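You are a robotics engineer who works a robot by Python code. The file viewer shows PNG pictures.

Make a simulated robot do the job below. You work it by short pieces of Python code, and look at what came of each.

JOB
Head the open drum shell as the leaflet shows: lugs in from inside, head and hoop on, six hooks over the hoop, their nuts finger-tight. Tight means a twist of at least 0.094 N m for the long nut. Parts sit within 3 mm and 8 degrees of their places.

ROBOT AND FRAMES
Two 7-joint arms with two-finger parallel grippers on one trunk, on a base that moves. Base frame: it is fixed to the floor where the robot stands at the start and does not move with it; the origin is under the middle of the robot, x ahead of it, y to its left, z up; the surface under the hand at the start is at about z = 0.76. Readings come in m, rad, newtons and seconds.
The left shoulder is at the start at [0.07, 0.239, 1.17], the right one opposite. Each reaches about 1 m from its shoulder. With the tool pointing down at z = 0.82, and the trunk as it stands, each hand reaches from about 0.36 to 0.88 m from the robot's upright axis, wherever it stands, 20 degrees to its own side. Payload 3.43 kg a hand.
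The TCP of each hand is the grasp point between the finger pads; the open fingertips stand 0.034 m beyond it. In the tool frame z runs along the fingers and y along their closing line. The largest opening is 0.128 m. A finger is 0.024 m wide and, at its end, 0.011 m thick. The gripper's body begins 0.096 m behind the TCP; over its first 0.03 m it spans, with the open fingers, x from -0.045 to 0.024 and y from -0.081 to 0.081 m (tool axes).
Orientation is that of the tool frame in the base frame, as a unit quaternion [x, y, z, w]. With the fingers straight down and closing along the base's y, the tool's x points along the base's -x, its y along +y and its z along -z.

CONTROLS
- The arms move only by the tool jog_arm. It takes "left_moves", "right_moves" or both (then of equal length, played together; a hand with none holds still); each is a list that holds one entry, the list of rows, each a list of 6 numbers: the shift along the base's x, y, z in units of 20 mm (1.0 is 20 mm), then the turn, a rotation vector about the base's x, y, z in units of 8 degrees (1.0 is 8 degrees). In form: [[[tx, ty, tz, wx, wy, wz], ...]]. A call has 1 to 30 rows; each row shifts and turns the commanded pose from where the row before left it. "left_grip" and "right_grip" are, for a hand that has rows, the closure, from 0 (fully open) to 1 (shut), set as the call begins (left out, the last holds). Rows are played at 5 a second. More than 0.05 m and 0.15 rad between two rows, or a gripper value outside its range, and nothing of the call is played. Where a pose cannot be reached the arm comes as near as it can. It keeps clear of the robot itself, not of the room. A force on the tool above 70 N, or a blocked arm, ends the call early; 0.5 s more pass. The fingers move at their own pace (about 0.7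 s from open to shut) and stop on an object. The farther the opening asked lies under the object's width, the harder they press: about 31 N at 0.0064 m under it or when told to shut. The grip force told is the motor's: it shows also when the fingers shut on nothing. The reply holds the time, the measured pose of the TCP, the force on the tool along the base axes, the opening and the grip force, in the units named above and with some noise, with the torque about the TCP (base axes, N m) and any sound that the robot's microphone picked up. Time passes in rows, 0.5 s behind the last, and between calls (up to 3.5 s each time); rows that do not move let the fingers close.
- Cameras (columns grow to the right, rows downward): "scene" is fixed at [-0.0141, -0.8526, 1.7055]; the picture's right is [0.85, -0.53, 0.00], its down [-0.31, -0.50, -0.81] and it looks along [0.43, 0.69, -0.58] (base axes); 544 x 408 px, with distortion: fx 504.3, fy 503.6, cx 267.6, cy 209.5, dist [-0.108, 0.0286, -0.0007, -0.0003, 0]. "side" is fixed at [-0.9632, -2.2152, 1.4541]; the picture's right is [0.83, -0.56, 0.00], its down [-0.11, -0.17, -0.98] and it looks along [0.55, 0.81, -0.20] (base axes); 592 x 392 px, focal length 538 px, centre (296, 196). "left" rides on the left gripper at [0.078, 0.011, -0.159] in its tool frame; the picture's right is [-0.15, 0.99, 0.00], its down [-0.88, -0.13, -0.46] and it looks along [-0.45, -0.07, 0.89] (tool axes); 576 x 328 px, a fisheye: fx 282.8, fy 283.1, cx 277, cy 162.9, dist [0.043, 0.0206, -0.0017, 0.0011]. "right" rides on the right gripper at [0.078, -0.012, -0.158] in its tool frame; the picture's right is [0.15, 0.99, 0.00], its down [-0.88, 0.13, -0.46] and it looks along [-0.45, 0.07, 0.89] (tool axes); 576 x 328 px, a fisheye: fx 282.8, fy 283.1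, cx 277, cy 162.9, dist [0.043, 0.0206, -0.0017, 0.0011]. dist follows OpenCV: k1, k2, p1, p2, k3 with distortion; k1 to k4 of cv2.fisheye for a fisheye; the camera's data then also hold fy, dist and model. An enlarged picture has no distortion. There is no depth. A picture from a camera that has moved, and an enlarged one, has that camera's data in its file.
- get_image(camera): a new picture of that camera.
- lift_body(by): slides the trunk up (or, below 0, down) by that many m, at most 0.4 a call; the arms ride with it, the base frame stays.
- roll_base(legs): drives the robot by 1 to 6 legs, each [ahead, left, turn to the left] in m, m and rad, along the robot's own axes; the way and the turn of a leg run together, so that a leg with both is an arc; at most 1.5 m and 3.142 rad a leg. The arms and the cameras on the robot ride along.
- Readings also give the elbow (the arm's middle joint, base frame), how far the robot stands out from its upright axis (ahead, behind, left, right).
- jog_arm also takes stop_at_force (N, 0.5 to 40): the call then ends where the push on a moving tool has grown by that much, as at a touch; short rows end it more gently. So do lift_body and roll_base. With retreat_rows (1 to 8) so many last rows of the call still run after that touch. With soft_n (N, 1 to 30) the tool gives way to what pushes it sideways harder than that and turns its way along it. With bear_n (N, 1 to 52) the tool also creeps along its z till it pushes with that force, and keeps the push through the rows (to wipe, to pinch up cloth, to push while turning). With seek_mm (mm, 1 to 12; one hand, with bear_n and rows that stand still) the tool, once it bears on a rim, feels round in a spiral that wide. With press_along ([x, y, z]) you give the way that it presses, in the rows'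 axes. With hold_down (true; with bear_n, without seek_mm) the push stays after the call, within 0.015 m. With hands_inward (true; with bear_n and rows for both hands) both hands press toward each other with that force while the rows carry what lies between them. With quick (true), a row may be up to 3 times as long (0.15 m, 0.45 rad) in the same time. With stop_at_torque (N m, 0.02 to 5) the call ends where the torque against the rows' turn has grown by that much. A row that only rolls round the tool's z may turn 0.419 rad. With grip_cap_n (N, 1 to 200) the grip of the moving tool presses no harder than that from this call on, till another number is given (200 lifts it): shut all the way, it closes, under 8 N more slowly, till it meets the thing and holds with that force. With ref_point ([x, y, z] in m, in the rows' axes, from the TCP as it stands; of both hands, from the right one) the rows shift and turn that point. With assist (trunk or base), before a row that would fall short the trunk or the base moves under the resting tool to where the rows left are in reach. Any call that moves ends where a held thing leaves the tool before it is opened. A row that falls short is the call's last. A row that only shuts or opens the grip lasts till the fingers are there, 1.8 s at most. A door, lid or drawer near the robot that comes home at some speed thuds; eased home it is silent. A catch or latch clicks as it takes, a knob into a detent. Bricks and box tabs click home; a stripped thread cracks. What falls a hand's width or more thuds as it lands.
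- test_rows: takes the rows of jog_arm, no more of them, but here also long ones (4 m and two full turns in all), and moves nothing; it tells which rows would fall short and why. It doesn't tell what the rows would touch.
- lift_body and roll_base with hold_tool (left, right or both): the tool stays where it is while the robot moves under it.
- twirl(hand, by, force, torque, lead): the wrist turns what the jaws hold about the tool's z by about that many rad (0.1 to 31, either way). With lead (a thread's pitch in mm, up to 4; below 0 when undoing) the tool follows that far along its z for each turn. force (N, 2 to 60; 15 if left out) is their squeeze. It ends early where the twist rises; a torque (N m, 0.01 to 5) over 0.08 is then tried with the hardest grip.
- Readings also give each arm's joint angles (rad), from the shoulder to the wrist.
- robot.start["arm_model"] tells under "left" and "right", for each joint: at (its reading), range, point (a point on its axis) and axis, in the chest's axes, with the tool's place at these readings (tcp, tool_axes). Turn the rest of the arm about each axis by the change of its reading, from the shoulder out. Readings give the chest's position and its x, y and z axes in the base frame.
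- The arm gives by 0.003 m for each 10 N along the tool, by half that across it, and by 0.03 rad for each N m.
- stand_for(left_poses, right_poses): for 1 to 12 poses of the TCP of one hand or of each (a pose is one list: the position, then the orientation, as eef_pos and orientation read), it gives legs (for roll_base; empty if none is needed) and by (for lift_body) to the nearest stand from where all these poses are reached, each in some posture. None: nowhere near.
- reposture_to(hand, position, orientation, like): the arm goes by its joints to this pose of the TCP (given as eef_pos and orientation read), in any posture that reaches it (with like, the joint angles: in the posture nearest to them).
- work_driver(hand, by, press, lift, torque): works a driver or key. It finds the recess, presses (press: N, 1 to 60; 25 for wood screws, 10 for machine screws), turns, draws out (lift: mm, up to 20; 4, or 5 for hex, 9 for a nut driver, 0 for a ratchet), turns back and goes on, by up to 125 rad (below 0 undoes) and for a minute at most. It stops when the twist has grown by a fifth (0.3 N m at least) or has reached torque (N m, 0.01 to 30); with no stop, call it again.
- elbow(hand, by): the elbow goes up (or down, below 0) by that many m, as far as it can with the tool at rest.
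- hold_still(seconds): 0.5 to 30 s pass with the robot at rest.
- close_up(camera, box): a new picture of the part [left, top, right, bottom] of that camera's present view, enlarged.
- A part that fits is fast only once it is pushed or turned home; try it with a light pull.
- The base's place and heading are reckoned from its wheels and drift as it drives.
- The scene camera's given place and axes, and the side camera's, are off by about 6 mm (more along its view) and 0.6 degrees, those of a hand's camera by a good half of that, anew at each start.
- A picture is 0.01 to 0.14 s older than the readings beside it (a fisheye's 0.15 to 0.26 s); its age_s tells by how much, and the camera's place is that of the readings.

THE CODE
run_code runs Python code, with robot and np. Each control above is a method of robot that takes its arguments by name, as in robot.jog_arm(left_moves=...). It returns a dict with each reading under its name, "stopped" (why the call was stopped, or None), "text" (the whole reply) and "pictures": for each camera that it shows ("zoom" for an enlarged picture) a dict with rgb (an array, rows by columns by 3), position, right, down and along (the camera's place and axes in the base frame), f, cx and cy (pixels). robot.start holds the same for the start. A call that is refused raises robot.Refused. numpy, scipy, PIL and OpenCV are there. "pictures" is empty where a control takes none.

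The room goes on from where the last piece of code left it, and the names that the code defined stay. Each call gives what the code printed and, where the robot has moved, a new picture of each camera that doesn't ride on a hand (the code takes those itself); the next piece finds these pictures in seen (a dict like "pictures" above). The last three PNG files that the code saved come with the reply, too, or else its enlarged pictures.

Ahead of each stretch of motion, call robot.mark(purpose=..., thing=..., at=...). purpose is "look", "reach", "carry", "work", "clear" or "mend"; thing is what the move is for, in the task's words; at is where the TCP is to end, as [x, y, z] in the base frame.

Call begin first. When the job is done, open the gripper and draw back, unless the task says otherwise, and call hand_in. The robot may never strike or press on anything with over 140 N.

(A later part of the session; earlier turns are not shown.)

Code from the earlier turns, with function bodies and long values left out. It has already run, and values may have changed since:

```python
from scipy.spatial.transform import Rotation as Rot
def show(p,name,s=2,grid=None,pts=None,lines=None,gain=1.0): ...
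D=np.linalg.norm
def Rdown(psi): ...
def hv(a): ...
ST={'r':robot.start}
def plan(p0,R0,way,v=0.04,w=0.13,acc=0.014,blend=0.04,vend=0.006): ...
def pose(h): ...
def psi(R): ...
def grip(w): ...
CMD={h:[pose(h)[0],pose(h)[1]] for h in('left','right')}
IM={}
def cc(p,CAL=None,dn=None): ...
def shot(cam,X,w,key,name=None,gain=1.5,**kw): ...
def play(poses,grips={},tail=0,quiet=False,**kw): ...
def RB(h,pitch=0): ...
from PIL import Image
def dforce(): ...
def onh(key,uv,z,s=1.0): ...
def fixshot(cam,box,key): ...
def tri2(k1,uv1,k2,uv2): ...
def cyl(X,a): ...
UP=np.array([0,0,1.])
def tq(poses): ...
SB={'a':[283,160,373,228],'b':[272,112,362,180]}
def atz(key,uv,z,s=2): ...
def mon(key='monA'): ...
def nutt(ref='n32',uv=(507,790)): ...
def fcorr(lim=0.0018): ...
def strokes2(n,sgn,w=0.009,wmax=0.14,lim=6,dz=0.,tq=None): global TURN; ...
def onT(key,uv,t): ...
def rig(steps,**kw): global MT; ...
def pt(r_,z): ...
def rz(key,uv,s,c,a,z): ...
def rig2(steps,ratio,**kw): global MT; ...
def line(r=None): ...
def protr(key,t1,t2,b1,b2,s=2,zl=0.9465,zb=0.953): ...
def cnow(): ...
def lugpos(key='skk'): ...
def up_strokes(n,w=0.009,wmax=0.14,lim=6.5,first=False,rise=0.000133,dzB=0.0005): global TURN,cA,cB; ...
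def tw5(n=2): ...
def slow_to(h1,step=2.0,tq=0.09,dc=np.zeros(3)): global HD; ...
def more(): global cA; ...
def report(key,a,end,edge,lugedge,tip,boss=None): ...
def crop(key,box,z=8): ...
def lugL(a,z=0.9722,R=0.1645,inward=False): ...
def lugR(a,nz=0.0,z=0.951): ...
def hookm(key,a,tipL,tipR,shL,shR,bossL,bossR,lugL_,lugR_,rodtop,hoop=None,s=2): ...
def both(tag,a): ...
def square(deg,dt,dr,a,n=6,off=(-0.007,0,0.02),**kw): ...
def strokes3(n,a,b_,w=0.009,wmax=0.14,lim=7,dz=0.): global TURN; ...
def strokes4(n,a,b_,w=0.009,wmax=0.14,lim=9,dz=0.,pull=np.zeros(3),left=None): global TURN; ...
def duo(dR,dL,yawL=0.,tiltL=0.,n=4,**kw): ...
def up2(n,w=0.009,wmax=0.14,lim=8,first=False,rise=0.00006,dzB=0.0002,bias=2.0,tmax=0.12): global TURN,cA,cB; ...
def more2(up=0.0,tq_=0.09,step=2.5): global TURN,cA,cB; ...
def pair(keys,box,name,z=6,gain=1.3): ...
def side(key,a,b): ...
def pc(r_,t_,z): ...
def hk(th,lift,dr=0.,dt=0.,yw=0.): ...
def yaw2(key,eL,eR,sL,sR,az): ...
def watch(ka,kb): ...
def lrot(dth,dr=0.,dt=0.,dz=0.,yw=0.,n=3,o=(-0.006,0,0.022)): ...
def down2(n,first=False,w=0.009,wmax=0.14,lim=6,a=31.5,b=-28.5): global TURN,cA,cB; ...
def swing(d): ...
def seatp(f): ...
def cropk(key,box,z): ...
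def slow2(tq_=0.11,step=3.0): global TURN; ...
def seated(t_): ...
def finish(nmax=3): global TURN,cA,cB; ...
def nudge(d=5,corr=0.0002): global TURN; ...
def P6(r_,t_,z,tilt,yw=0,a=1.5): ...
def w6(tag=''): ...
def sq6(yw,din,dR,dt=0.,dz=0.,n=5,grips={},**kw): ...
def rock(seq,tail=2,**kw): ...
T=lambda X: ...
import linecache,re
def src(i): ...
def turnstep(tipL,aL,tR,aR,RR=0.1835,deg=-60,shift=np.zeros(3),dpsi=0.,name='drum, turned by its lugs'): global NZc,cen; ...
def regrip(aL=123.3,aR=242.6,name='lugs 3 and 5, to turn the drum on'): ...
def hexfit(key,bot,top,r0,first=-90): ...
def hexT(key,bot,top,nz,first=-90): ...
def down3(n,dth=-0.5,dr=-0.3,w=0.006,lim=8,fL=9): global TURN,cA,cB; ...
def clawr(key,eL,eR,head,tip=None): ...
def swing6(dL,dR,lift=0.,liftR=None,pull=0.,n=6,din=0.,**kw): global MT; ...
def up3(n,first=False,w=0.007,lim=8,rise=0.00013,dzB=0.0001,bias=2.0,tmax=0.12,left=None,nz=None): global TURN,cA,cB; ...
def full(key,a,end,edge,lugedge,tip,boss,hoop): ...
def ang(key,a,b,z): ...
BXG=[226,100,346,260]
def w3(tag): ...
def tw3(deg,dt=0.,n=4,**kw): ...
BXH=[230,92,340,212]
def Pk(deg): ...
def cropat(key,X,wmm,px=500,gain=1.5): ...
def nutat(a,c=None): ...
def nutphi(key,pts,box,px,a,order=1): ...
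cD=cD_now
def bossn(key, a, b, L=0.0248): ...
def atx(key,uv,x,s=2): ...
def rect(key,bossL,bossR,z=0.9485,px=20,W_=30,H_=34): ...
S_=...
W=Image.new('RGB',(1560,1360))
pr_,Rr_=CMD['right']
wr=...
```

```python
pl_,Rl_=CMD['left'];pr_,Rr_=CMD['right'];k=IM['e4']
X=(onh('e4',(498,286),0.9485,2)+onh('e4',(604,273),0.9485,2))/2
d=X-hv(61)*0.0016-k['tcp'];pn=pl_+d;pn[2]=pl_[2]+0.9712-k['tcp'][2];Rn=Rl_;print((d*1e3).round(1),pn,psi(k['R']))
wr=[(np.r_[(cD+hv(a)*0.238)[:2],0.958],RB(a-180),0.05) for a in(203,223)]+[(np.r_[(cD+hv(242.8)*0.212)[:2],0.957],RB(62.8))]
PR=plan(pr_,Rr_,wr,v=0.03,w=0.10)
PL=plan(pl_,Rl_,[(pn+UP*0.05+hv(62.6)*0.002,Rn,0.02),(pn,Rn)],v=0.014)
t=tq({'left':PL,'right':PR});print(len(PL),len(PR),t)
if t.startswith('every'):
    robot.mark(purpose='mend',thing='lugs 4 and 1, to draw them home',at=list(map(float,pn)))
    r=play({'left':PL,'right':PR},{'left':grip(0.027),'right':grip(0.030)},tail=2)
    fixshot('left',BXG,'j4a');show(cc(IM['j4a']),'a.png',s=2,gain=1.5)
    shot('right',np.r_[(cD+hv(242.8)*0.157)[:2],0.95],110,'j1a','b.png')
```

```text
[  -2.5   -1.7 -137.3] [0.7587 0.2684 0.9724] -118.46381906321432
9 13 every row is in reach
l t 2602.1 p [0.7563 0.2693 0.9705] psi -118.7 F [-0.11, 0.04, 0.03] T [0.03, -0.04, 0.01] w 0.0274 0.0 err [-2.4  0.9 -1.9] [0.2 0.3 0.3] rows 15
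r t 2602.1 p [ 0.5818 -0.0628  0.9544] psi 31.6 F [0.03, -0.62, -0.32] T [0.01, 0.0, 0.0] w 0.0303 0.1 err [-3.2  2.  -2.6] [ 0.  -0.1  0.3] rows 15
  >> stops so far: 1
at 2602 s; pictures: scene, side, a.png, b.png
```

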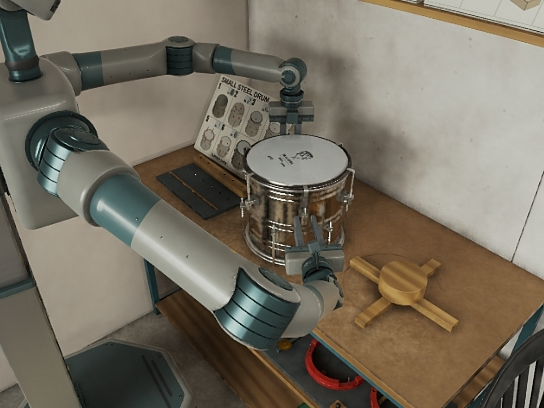

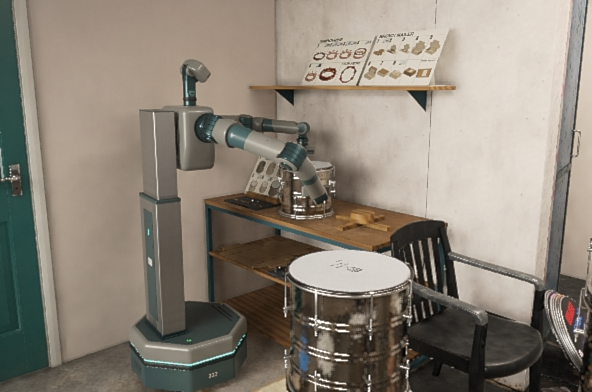

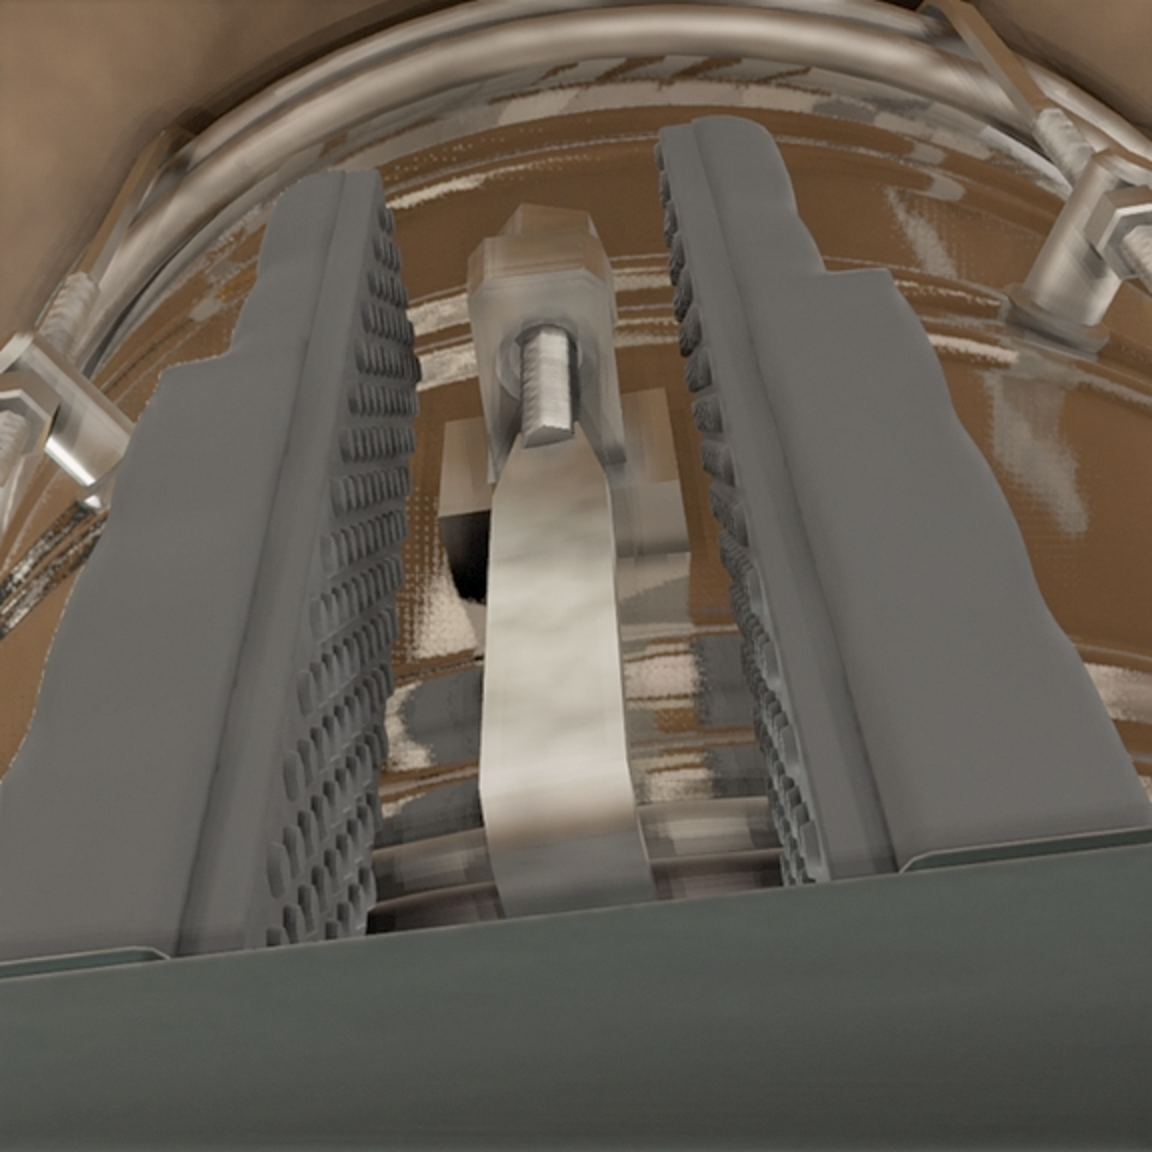

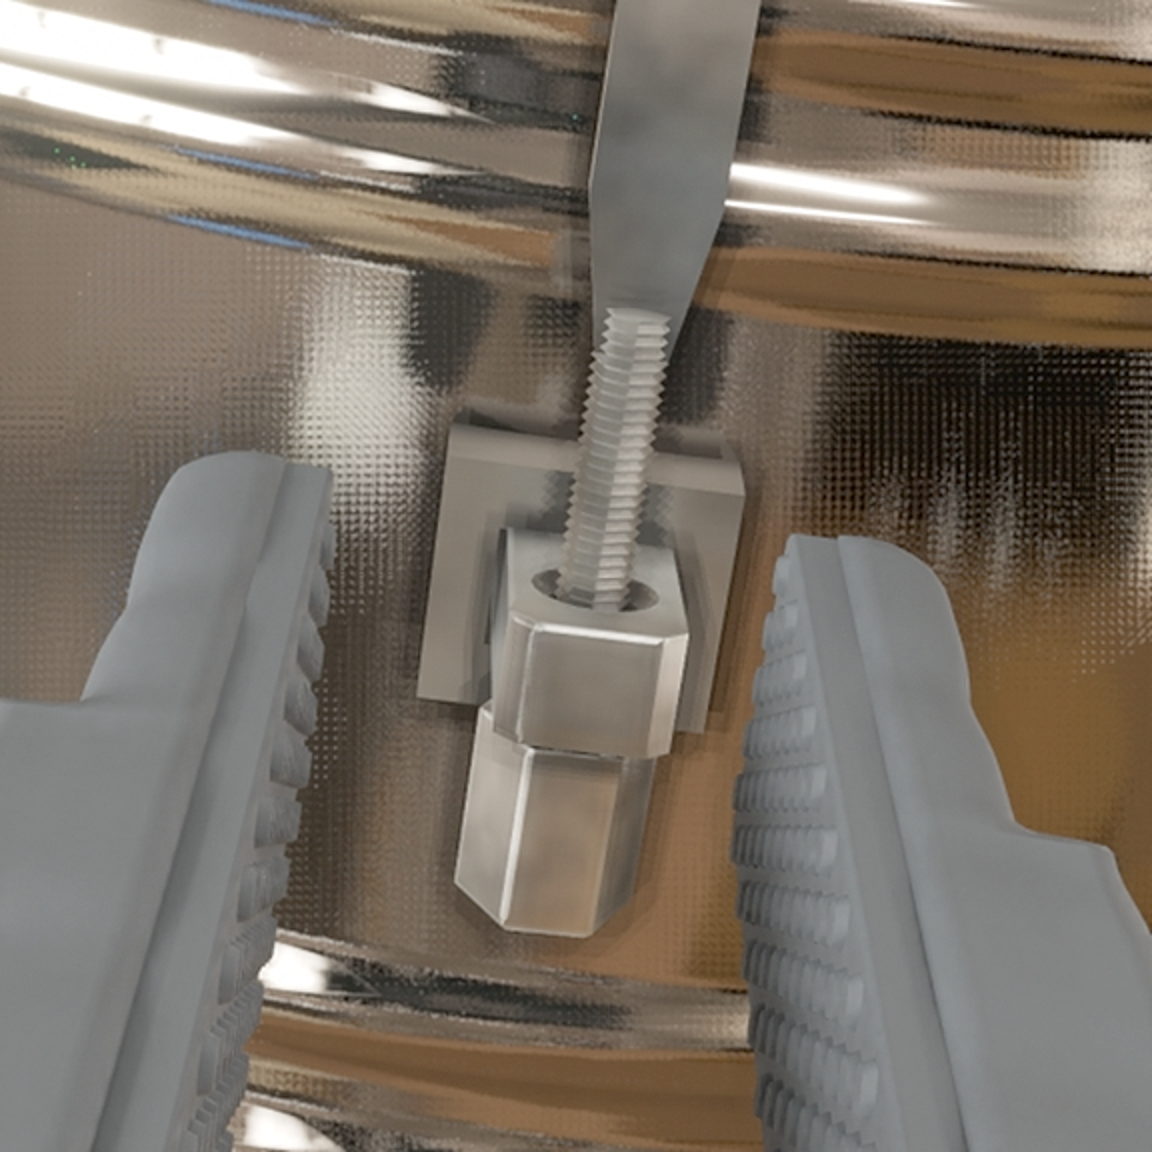

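```python
import inspect
fixshot('left',BXG,'k4a');fixshot('right',BXG,'k1a')
show(cc(IM['k4a']),'a.png',2,gain=1.4);show(cc(IM['k1a']),'b.png',2,gain=1.4)
print(IM['k4a']['rgb'].shape, IM['j1a']['rgb'].shape)
print(pose('left'),pose('right'))
```

```text
(576, 576, 3) (576, 576, 3)
(array([0.7563, 0.2693, 0.9705]), array([[ 0.4796,  0.8774, -0.0048],
       [ 0.8775, -0.4796,  0.0041],
       [ 0.0013, -0.0062, -1.    ]])) (array([ 0.5818, -0.0628,  0.9544]), array([[-0.0012,  0.8919,  0.4523],
       [-0.0007, -0.4523,  0.8919],
       [ 1.    ,  0.0007,  0.0012]]))
at 2602 s; pictures: a.png, b.png
```

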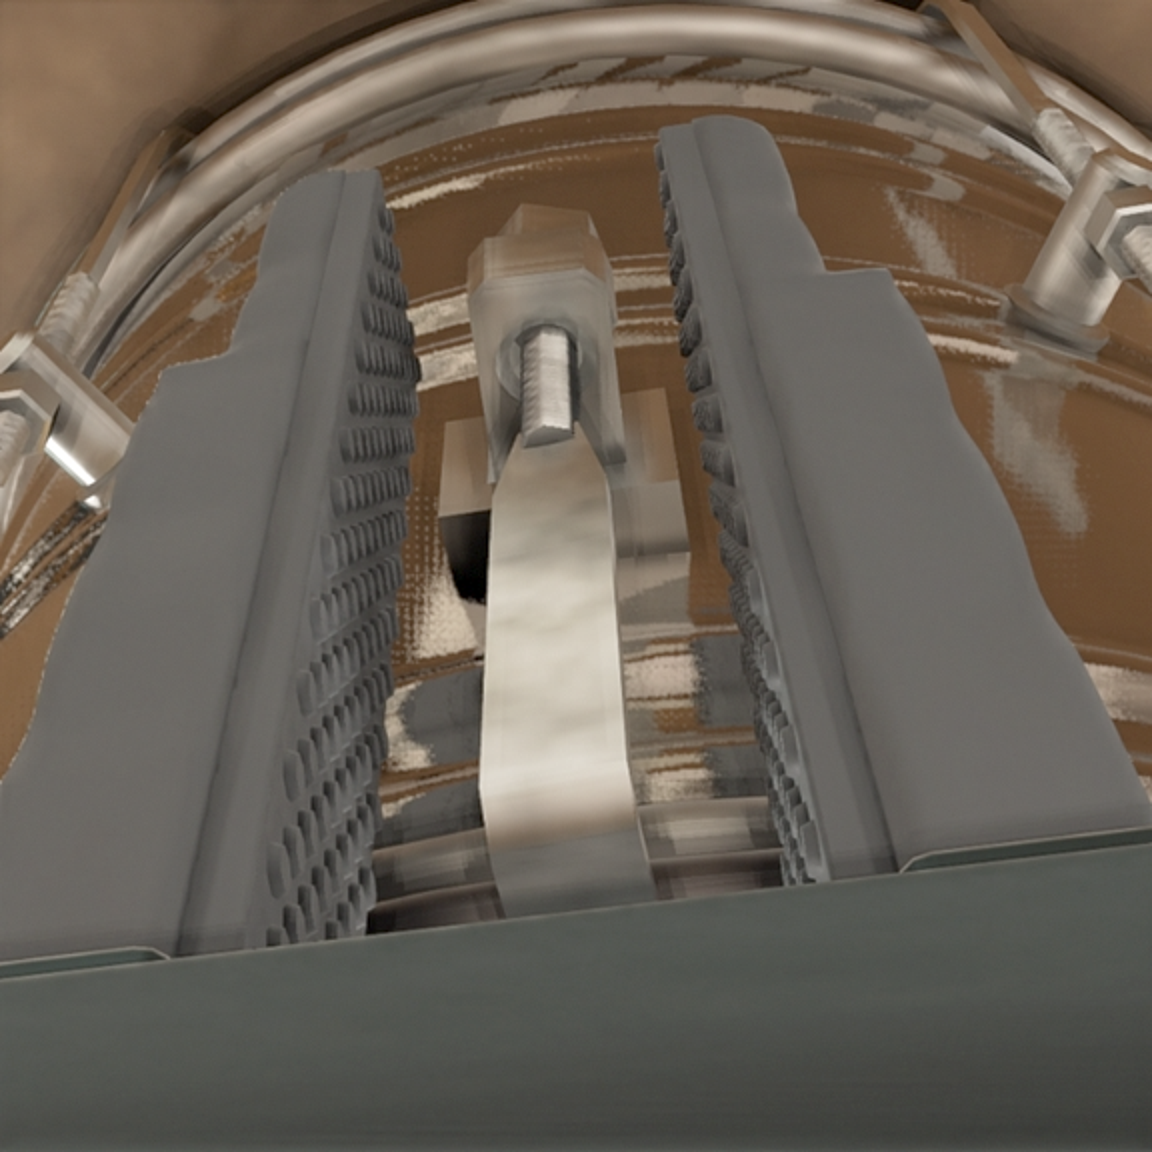

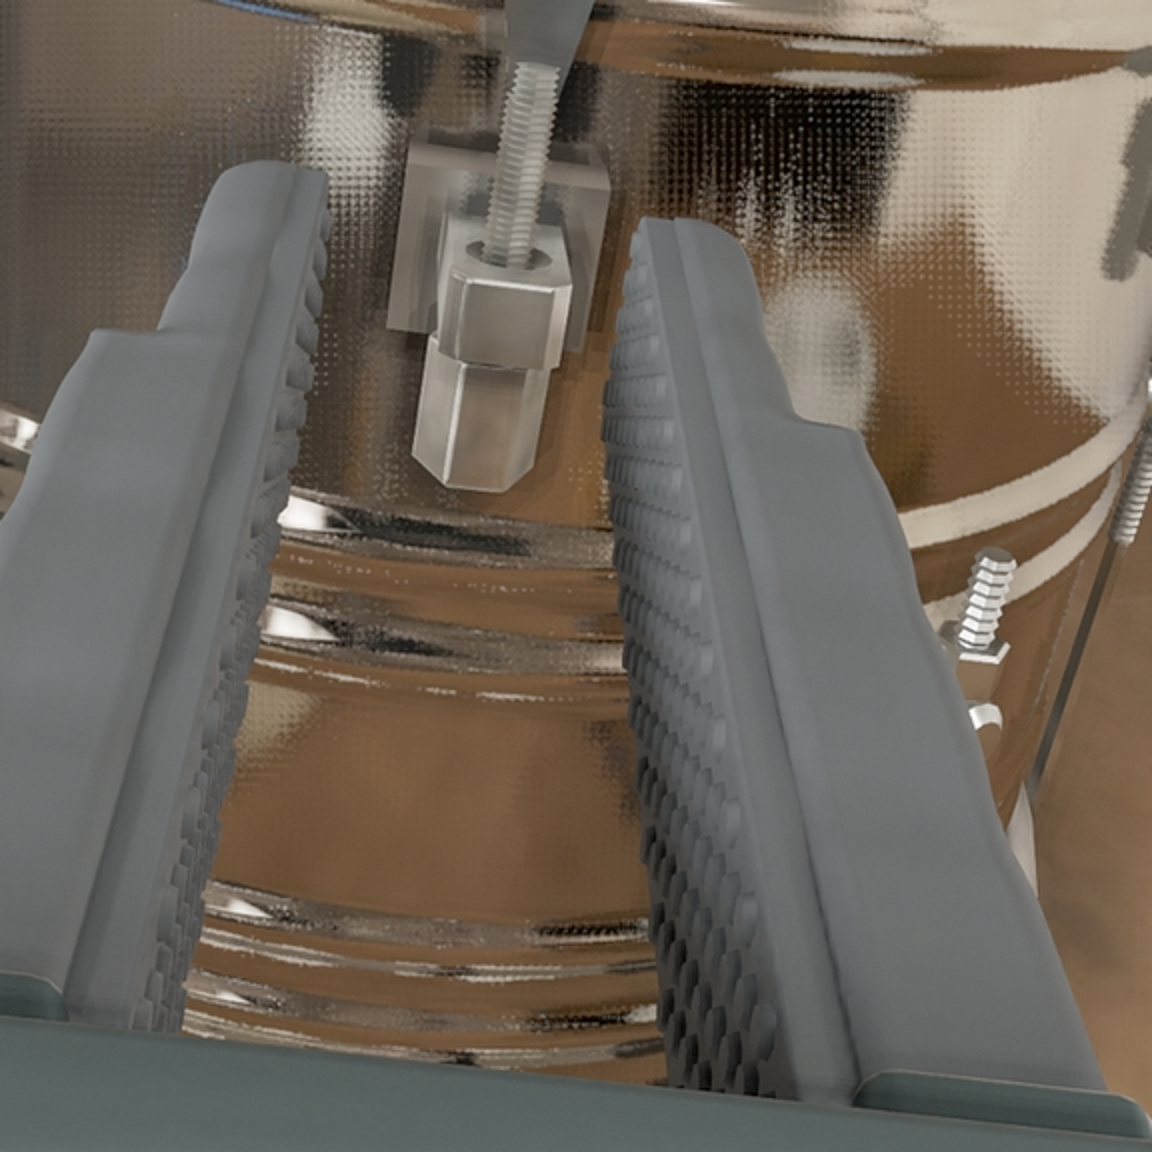

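```python
for k,uvs in (('k1a',[(455,277),(557,287)]),('j1a',[(533,625),(666,640)]),('k4a',[(485,285),(585,270)])):
    P=[onh(k,uv,0.948,2) for uv in uvs];M=(P[0]+P[1])/2
    print(k,cyl(M,242.8 if '1' in k else 62.6),'width %.1f'%(D(P[0]-P[1])*1e3),'tool',(IM[k]['R'].T@(M-IM[k]['tcp'])*1e3).round(1))
for k,uvs in (('k1a',[(408,165),(610,190)]),('j1a',[(447,457),(745,495)]),('k4a',[(440,517),(676,480)])):
    P=[onh(k,uv,0.953,2) for uv in uvs];M=(P[0]+P[1])/2
    print(k,'boss',cyl(M,242.8 if '1' in k else 62.6),'width %.1f'%(D(P[0]-P[1])*1e3),'tool',(IM[k]['R'].T@(M-IM[k]['tcp'])*1e3).round(1))
show(cc(IM['j1a']),'a.png',2,gain=1.4)
```

```text
k1a r 160.5 t 1.4 z 948.0 width 11.9 tool [-5.   4.7 52.5]
j1a r 160.8 t 2.0 z 948.0 width 10.6 tool [-5.   5.2 52.1]
k4a r 166.4 t 0.2 z 948.0 width 10.1 tool [ 1.9  0.1 22.8]
k1a boss r 138.6 t 1.0 z 953.0 width 25.3 tool [-0.1  4.4 74.4]
j1a boss r 138.4 t 1.0 z 953.0 width 25.5 tool [-0.1  4.3 74.5]
k4a boss r 144.1 t 1.6 z 953.0 width 24.5 tool [-20.5  -0.8  17.8]
at 2602 s; pictures: a.png
```

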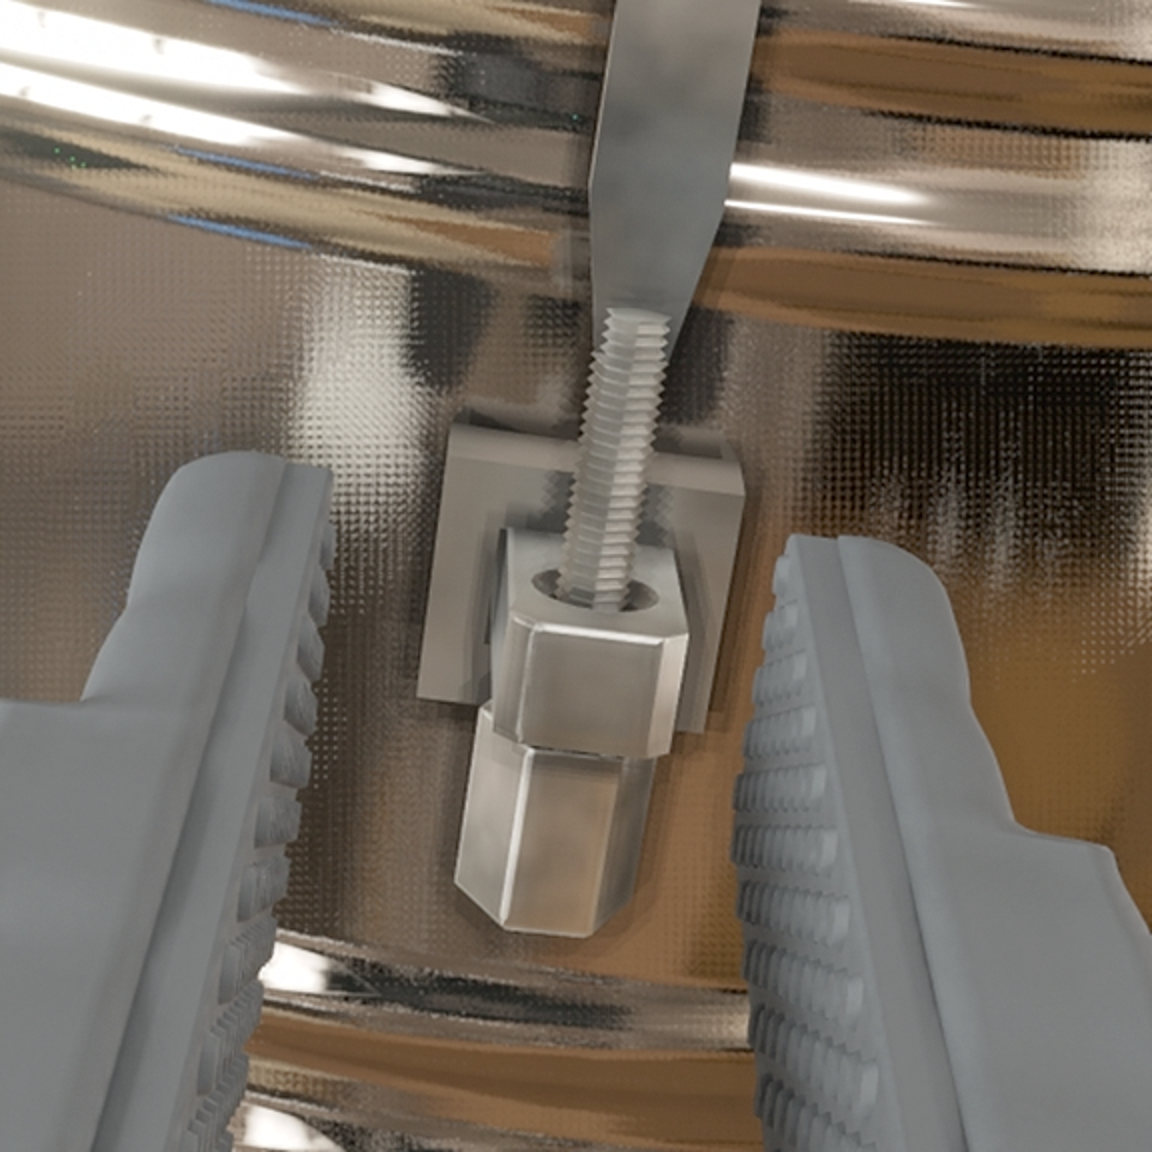

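```python
p,R=CMD['right'];tgt=p+R@np.array([0.0005,0.0046,0.0275])
robot.mark(purpose='mend',thing='lugs 4 and 1 (draw them fully home)',at=list(map(float,tgt)))
r=play({'right':plan(p,R,[(p+R@np.array([0.0005,0.0046,0.010]),R,0.004),(tgt,R)],v=0.012)},tail=2,stop_at_force=4)
fixshot('right',BXG,'k1b');show(cc(IM['k1b']),'a.png',2,gain=1.4)
```

```text
r t 2603.8 p [ 0.6003 -0.0414  0.9528] psi 58.1 F [0.26, -0.29, 0.01] T [0.0, -0.01, 0.01] w 0.0303 0.1 err [-1.4  1.  -4.7] [ 0.2 -0.1  0.2] rows 5
  >> stops so far: 1
at 2604 s; pictures: scene, side, a.png
```

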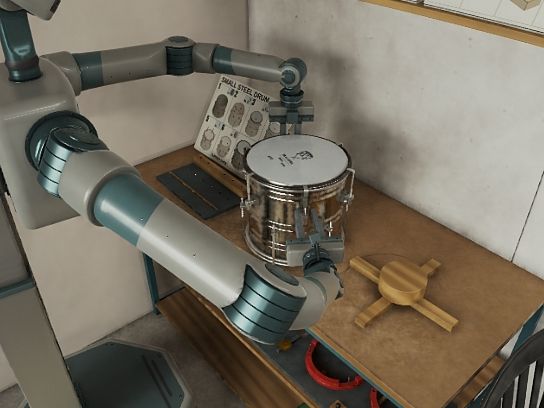

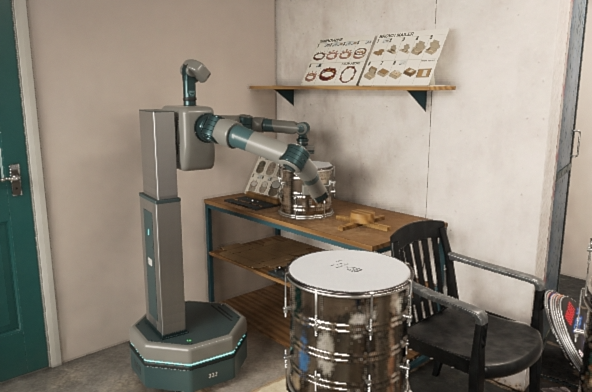

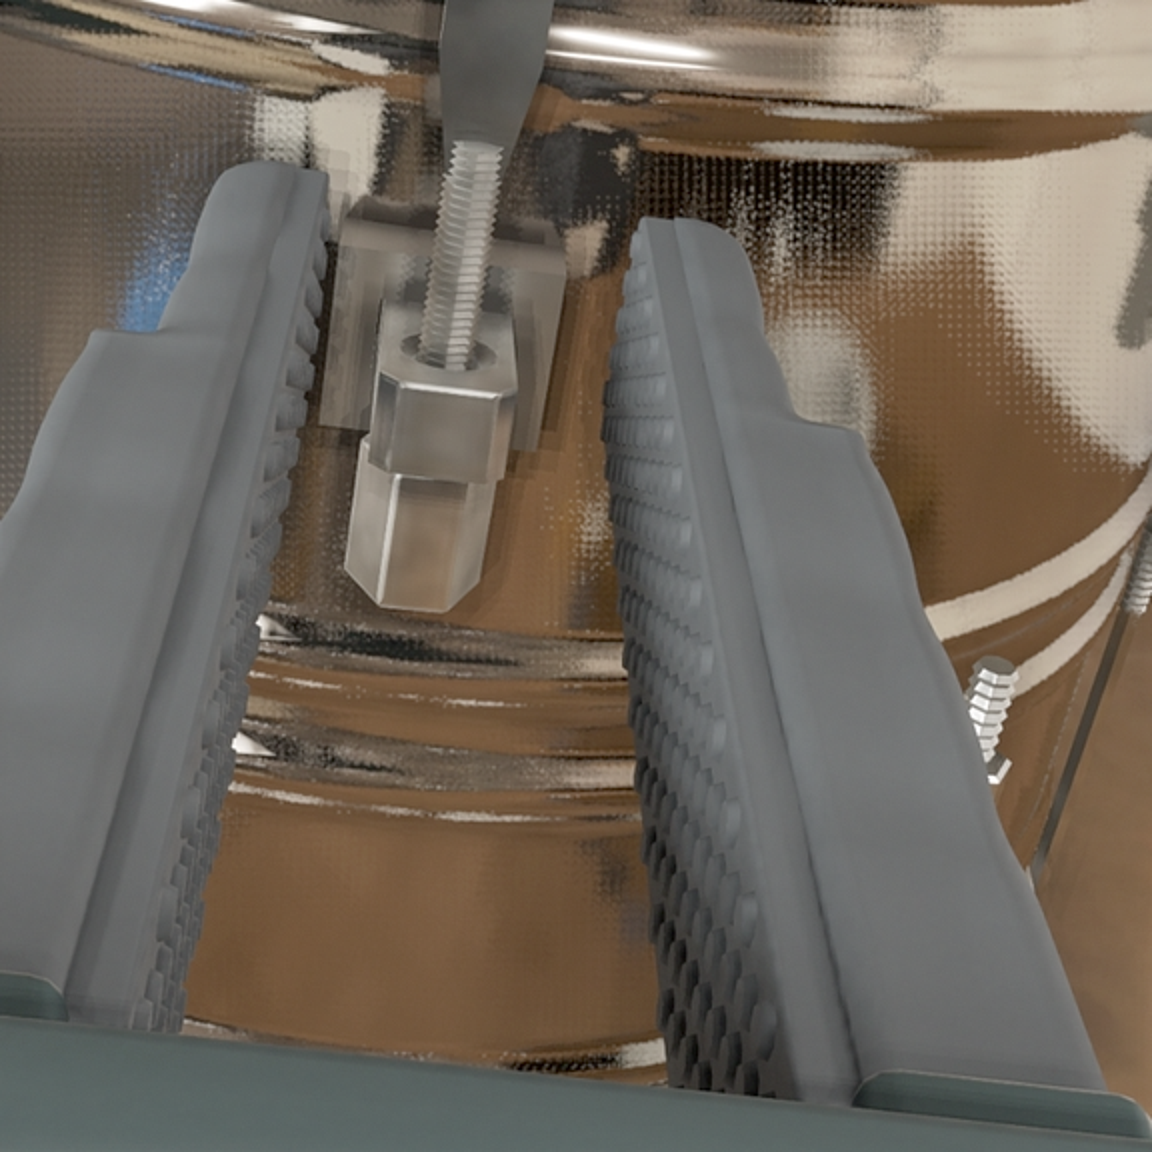

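```python
print(r['stopped'],CMD['right'][0])
for nm,a,b in (('tipL',(455,277),(390,383)),('tipR',(557,287),(504,395)),('bossL',(408,165),(338,246)),('bossR',(610,190),(565,275)),('botL',(440,358),(385,470)),('botR',(545,368),(492,480))):
    X,e=tri2('k1a',a,'k1b',b);print(nm,cyl(X,242.8),'e %.1f'%(e*1e3),(IM['k1b']['R'].T@(X-IM['k1b']['tcp'])*1e3).round(1))
for z in (0.015,0.0175,0.02,0.0225,0.025):
    print(z,(atz('k1b',(390,383),z)*1e3).round(1),(atz('k1b',(504,395),z)*1e3).round(1))
print('fingertips',(atz('k1b',(328,172),0.034)*1e3).round(1),(atz('k1b',(640,218),0.034)*1e3).round(1))
```

```text
None [ 0.6017 -0.0424  0.9575]
tipL r 177.6 t -5.1 z 954.7 e 0.3 [ 1.3 -7.   8.4]
tipR r 179.8 t 5.4 z 956.1 e 0.4 [2.7 3.5 6.1]
bossL r 159.3 t -11.8 z 960.1 e 0.8 [  6.6 -13.7  26.7]
bossR r 159.9 t 11.0 z 960.7 e 0.7 [ 7.2  9.2 26. ]
botL r 168.6 t -4.9 z 941.0 e 0.4 [-12.5  -6.7  17.3]
botR r 174.8 t 6.0 z 944.5 e 0.6 [-8.9  4.1 11.1]
0.015 [-1.8 -7.1 15. ] [-1.5  3.9 15. ]
0.0175 [-3.  -7.1 17.5] [-2.7  4.1 17.5]
0.02 [-4.2 -7.1 20. ] [-3.9  4.3 20. ]
0.0225 [-5.4 -7.1 22.5] [-5.   4.5 22.5]
0.025 [-6.6 -7.1 25. ] [-6.2  4.6 25. ]
fingertips [ 11.8 -16.1  34. ] [11.5 16.2 34. ]
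at 2604 s; pictures: none, as the robot has not moved
```

```python
p,R=CMD['right'];q=p+R@np.array([0.0005,-0.0015,0.0])
r=play({'right':[(q,R)]*4,'left':[tuple(CMD['left'])]*4},grips={'left':1.0,'right':1.0},tail=3)
cen={'left':cD.copy(),'right':cD.copy()}
dforce()
fixshot('right',BXH,'k1c');fixshot('left',BXG,'k4c');show(cc(IM['k1c']),'a.png',2,gain=1.4);show(cc(IM['k4c']),'b.png',2,gain=1.4)
```

```text
r t 2605.2 p [ 0.5991 -0.0414  0.9523] psi 121.5 F [1.28, 0.21, -0.03] T [-0.08, 0.03, -0.01] w 0.0134 30.8 err [-1.2  0.3 -5.7] [0.2 0.1 0.2] rows 7
l t 2605.2 p [0.7562 0.2694 0.9707] psi -118.7 F [0.02, 0.23, 0.68] T [-0.02, -0.03, -0.01] w 0.0135 30.9 err [-2.5  1.  -1.7] [0.3 0.4 0.3] rows 7
  >> stops so far: 1
left ang 62.0 F out 0.2 ccw 0.1 z 0.7 T [-0.02, -0.03, -0.01] w 0.0135 
right ang 243.9 F out -0.8 ccw 1.1 z -0.0 T [-0.08, 0.03, -0.01] w 0.0134
at 2605 s; pictures: scene, side, a.png, b.png
```

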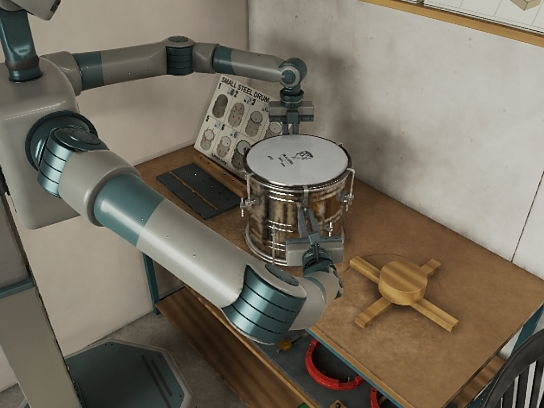

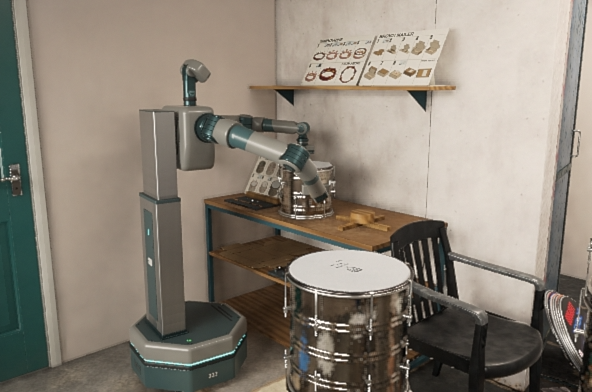

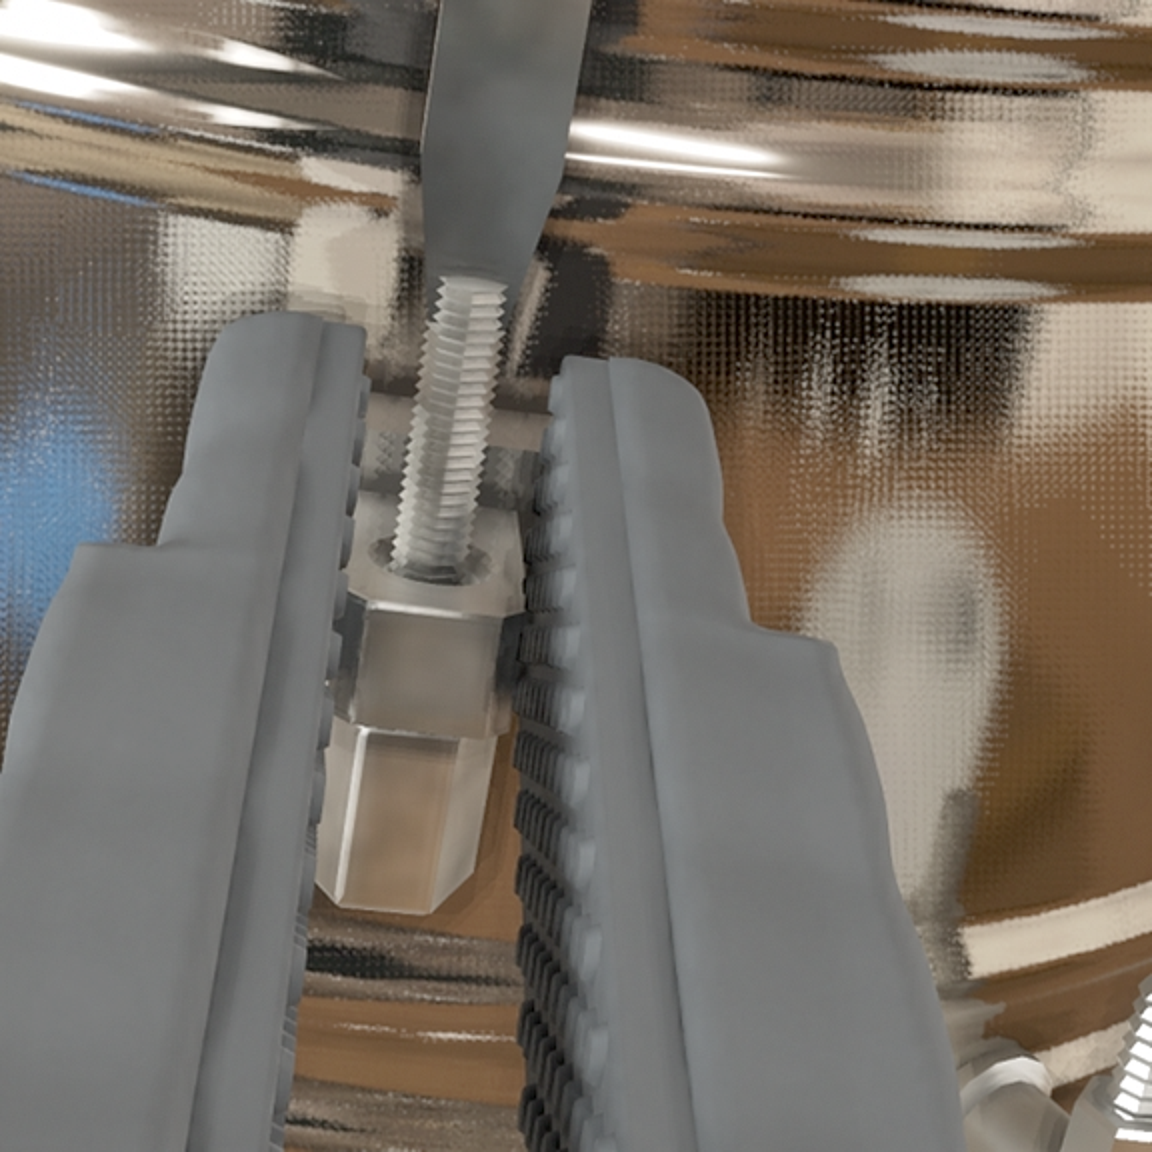

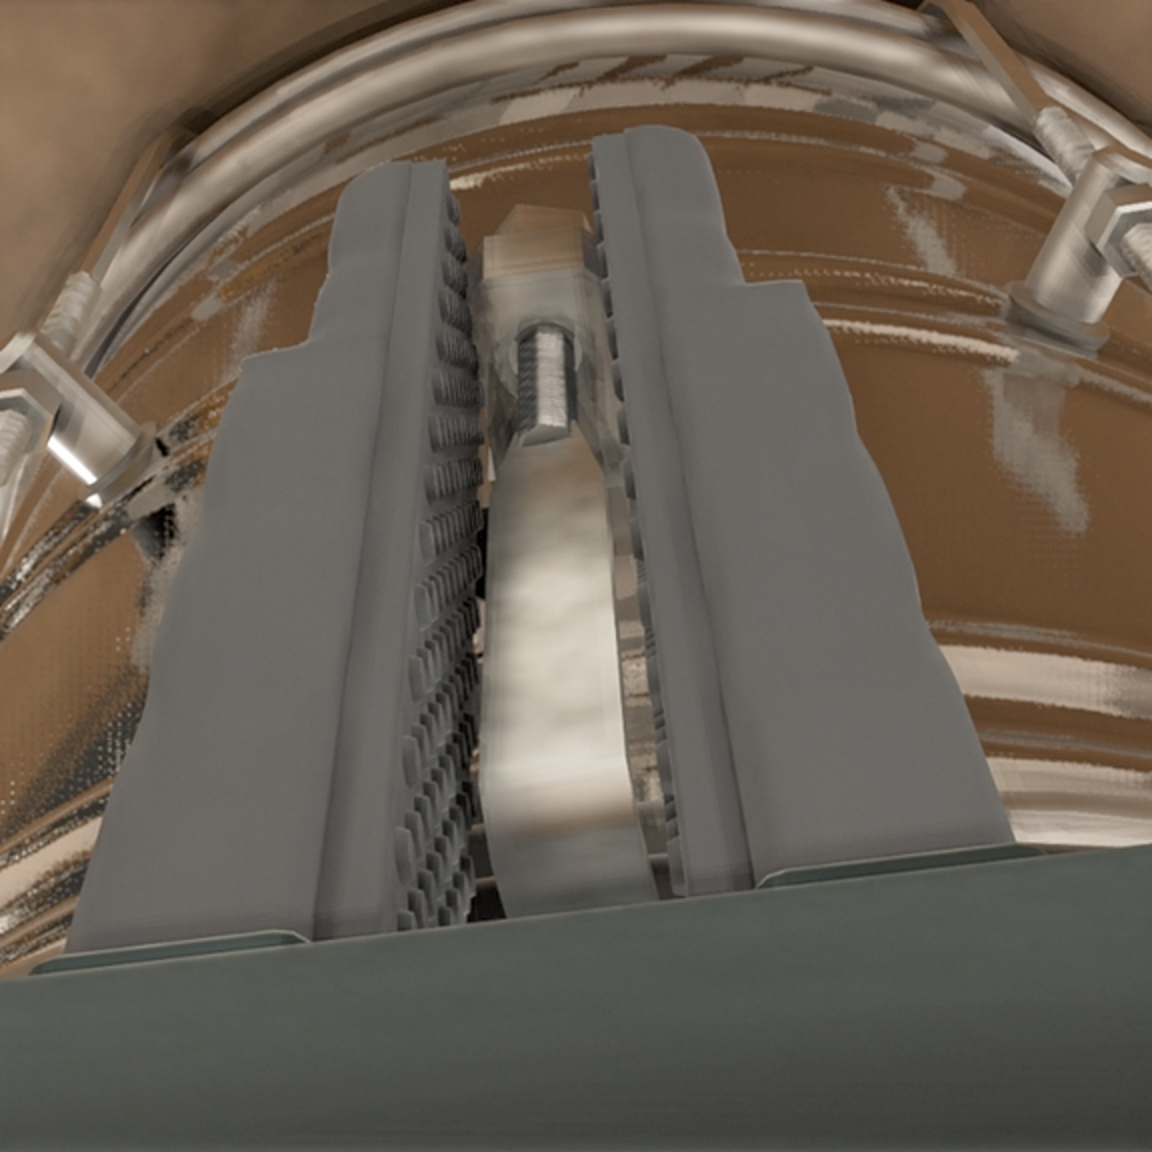

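```python
fixshot('scene',SB['a'],'sA0')
P0={h:pose(h)[0].copy() for h in('left','right')};C0={h:CMD[h][0].copy() for h in CMD}
uL,uR=hv(62.6),hv(242.8)
def pull(dl,dr,n=4,tail=2):
    P={'left':[(CMD['left'][0]+uL*dl*(i+1)/n,CMD['left'][1]) for i in range(n)],'right':[(CMD['right'][0]+uR*dr*(i+1)/n,CMD['right'][1]) for i in range(n)]}
    r=play(P,quiet=True,tail=tail);dforce()
    print('   cmd out L %.1f R %.1f | read L %.1f R %.1f'%tuple(1e3*x for x in((CMD['left'][0]-C0['left'])@uL,(CMD['right'][0]-C0['right'])@uR,(pose('left')[0]-P0['left'])@uL,(pose('right')[0]-P0['right'])@uR)),r.get('sound'))
    return r
robot.mark(purpose='mend',thing='lugs 4 and 1 (draw them fully home)',at=list(map(float,CMD['left'][0]+uL*0.005)))
pull(0.003,0.005)
fixshot('right',BXH,'k1d');fixshot('left',BXG,'k4d')
pair(['k4c','k4d'],[190,60,380,330],'a.png',z=3);pair(['k1c','k1d'],[130,130,320,470],'b.png',z=3)
```

```text
left ang 62.0 F out -5.8 ccw 0.7 z 0.8 T [-0.06, 0.03, -0.02] w 0.0135 
right ang 243.9 F out -9.4 ccw 3.3 z -0.1 T [-0.1, -0.01, -0.11] w 0.0133 
   cmd out L 3.0 R 5.0 | read L 0.3 R 1.2 None
at 2609 s; pictures: scene, side, a.png, b.png
```

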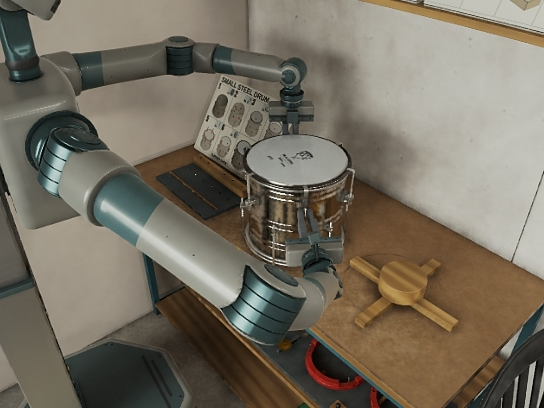

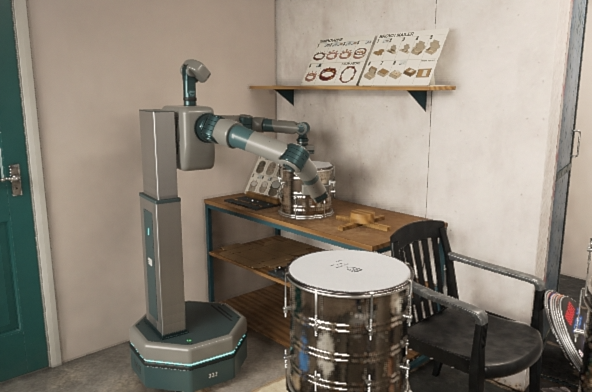

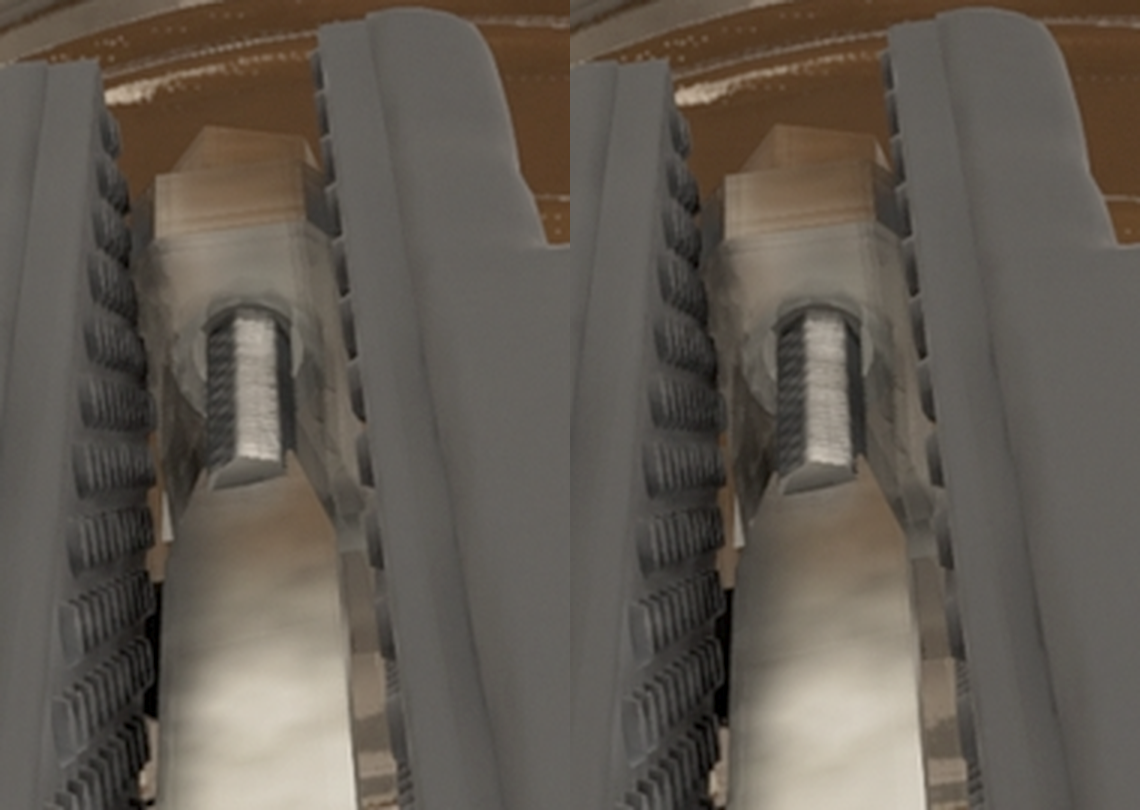

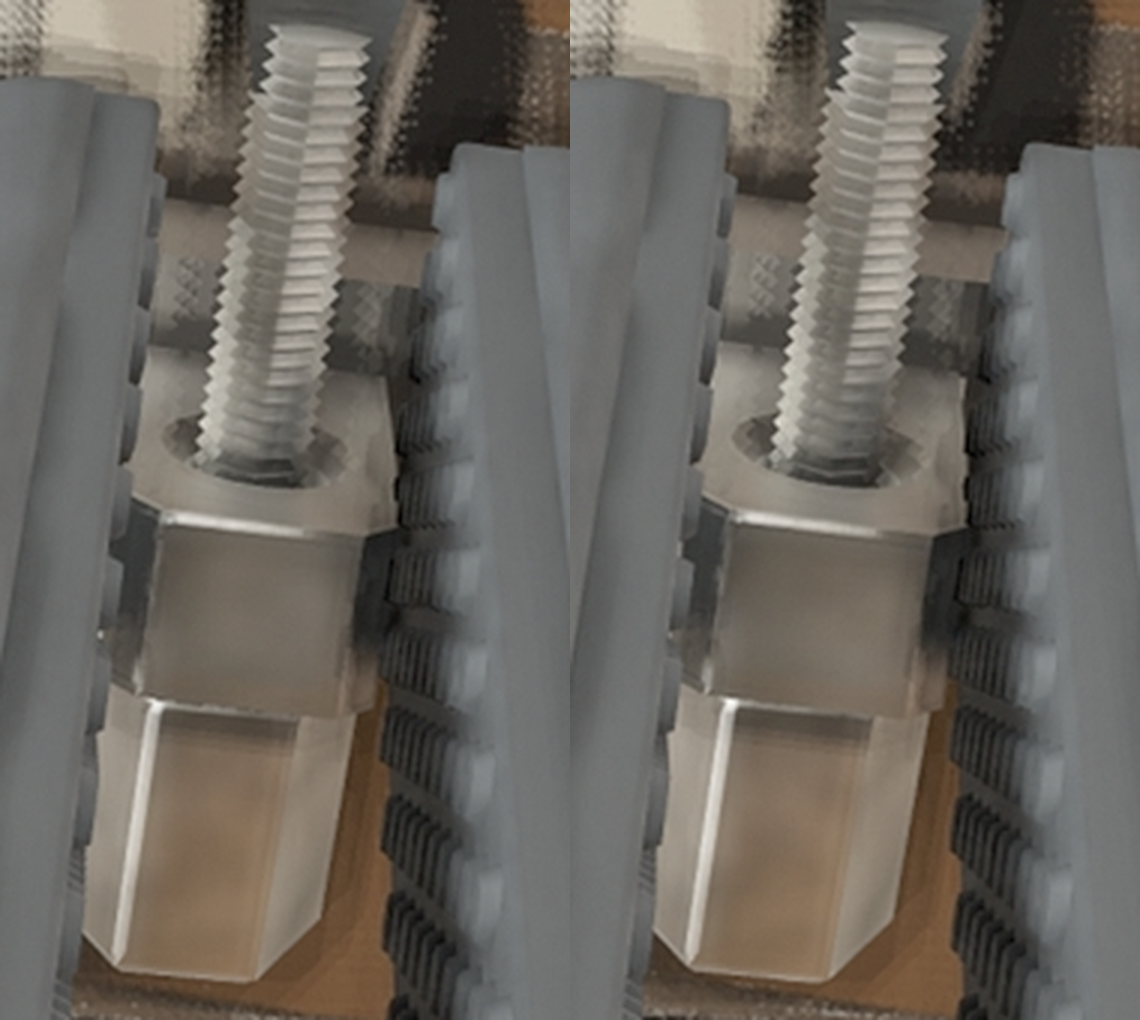

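```python
CMD_r_side=hv(242.8+90)
def pull(dl,dr,sl=0.,sr=0.,zl=0.,zr=0.,n=5,tail=2):
    vl=uL*dl+hv(62.6+90)*sl+UP*zl;vr=uR*dr+hv(242.8+90)*sr+UP*zr
    P={'left':[(CMD['left'][0]+vl*(i+1)/n,CMD['left'][1]) for i in range(n)],'right':[(CMD['right'][0]+vr*(i+1)/n,CMD['right'][1]) for i in range(n)]}
    r=play(P,quiet=True,tail=tail);dforce()
    print('   cmd out L %.1f R %.1f | read L %.1f R %.1f'%tuple(1e3*x for x in((CMD['left'][0]-C0['left'])@uL,(CMD['right'][0]-C0['right'])@uR,(pose('left')[0]-P0['left'])@uL,(pose('right')[0]-P0['right'])@uR)))
    for h in('left','right'): print('   rot',h,np.degrees(Rot.from_matrix(pose(h)[1]@CMD[h][1].T).as_rotvec()).round(1))
    return r
pull(0.008,0.007,sr=0.0012)
fixshot('right',BXH,'k1e');fixshot('left',BXG,'k4e')
pair(['k4c','k4e'],[190,60,380,330],'a.png',z=3);pair(['k1c','k1e'],[130,130,320,470],'b.png',z=3)
```

```text
left ang 62.1 F out -17.6 ccw 0.2 z 0.8 T [-0.4, 0.28, 0.0] w 0.0135 
right ang 244.2 F out -21.8 ccw 1.1 z -0.3 T [0.02, 0.01, -0.01] w 0.0133 
   cmd out L 11.0 R 12.0 | read L 2.5 R 2.8
   rot left [-0.8  1.   0.1]
   rot right [0.4 0.1 0.4]
at 2610 s; pictures: scene, side, a.png, b.png
```

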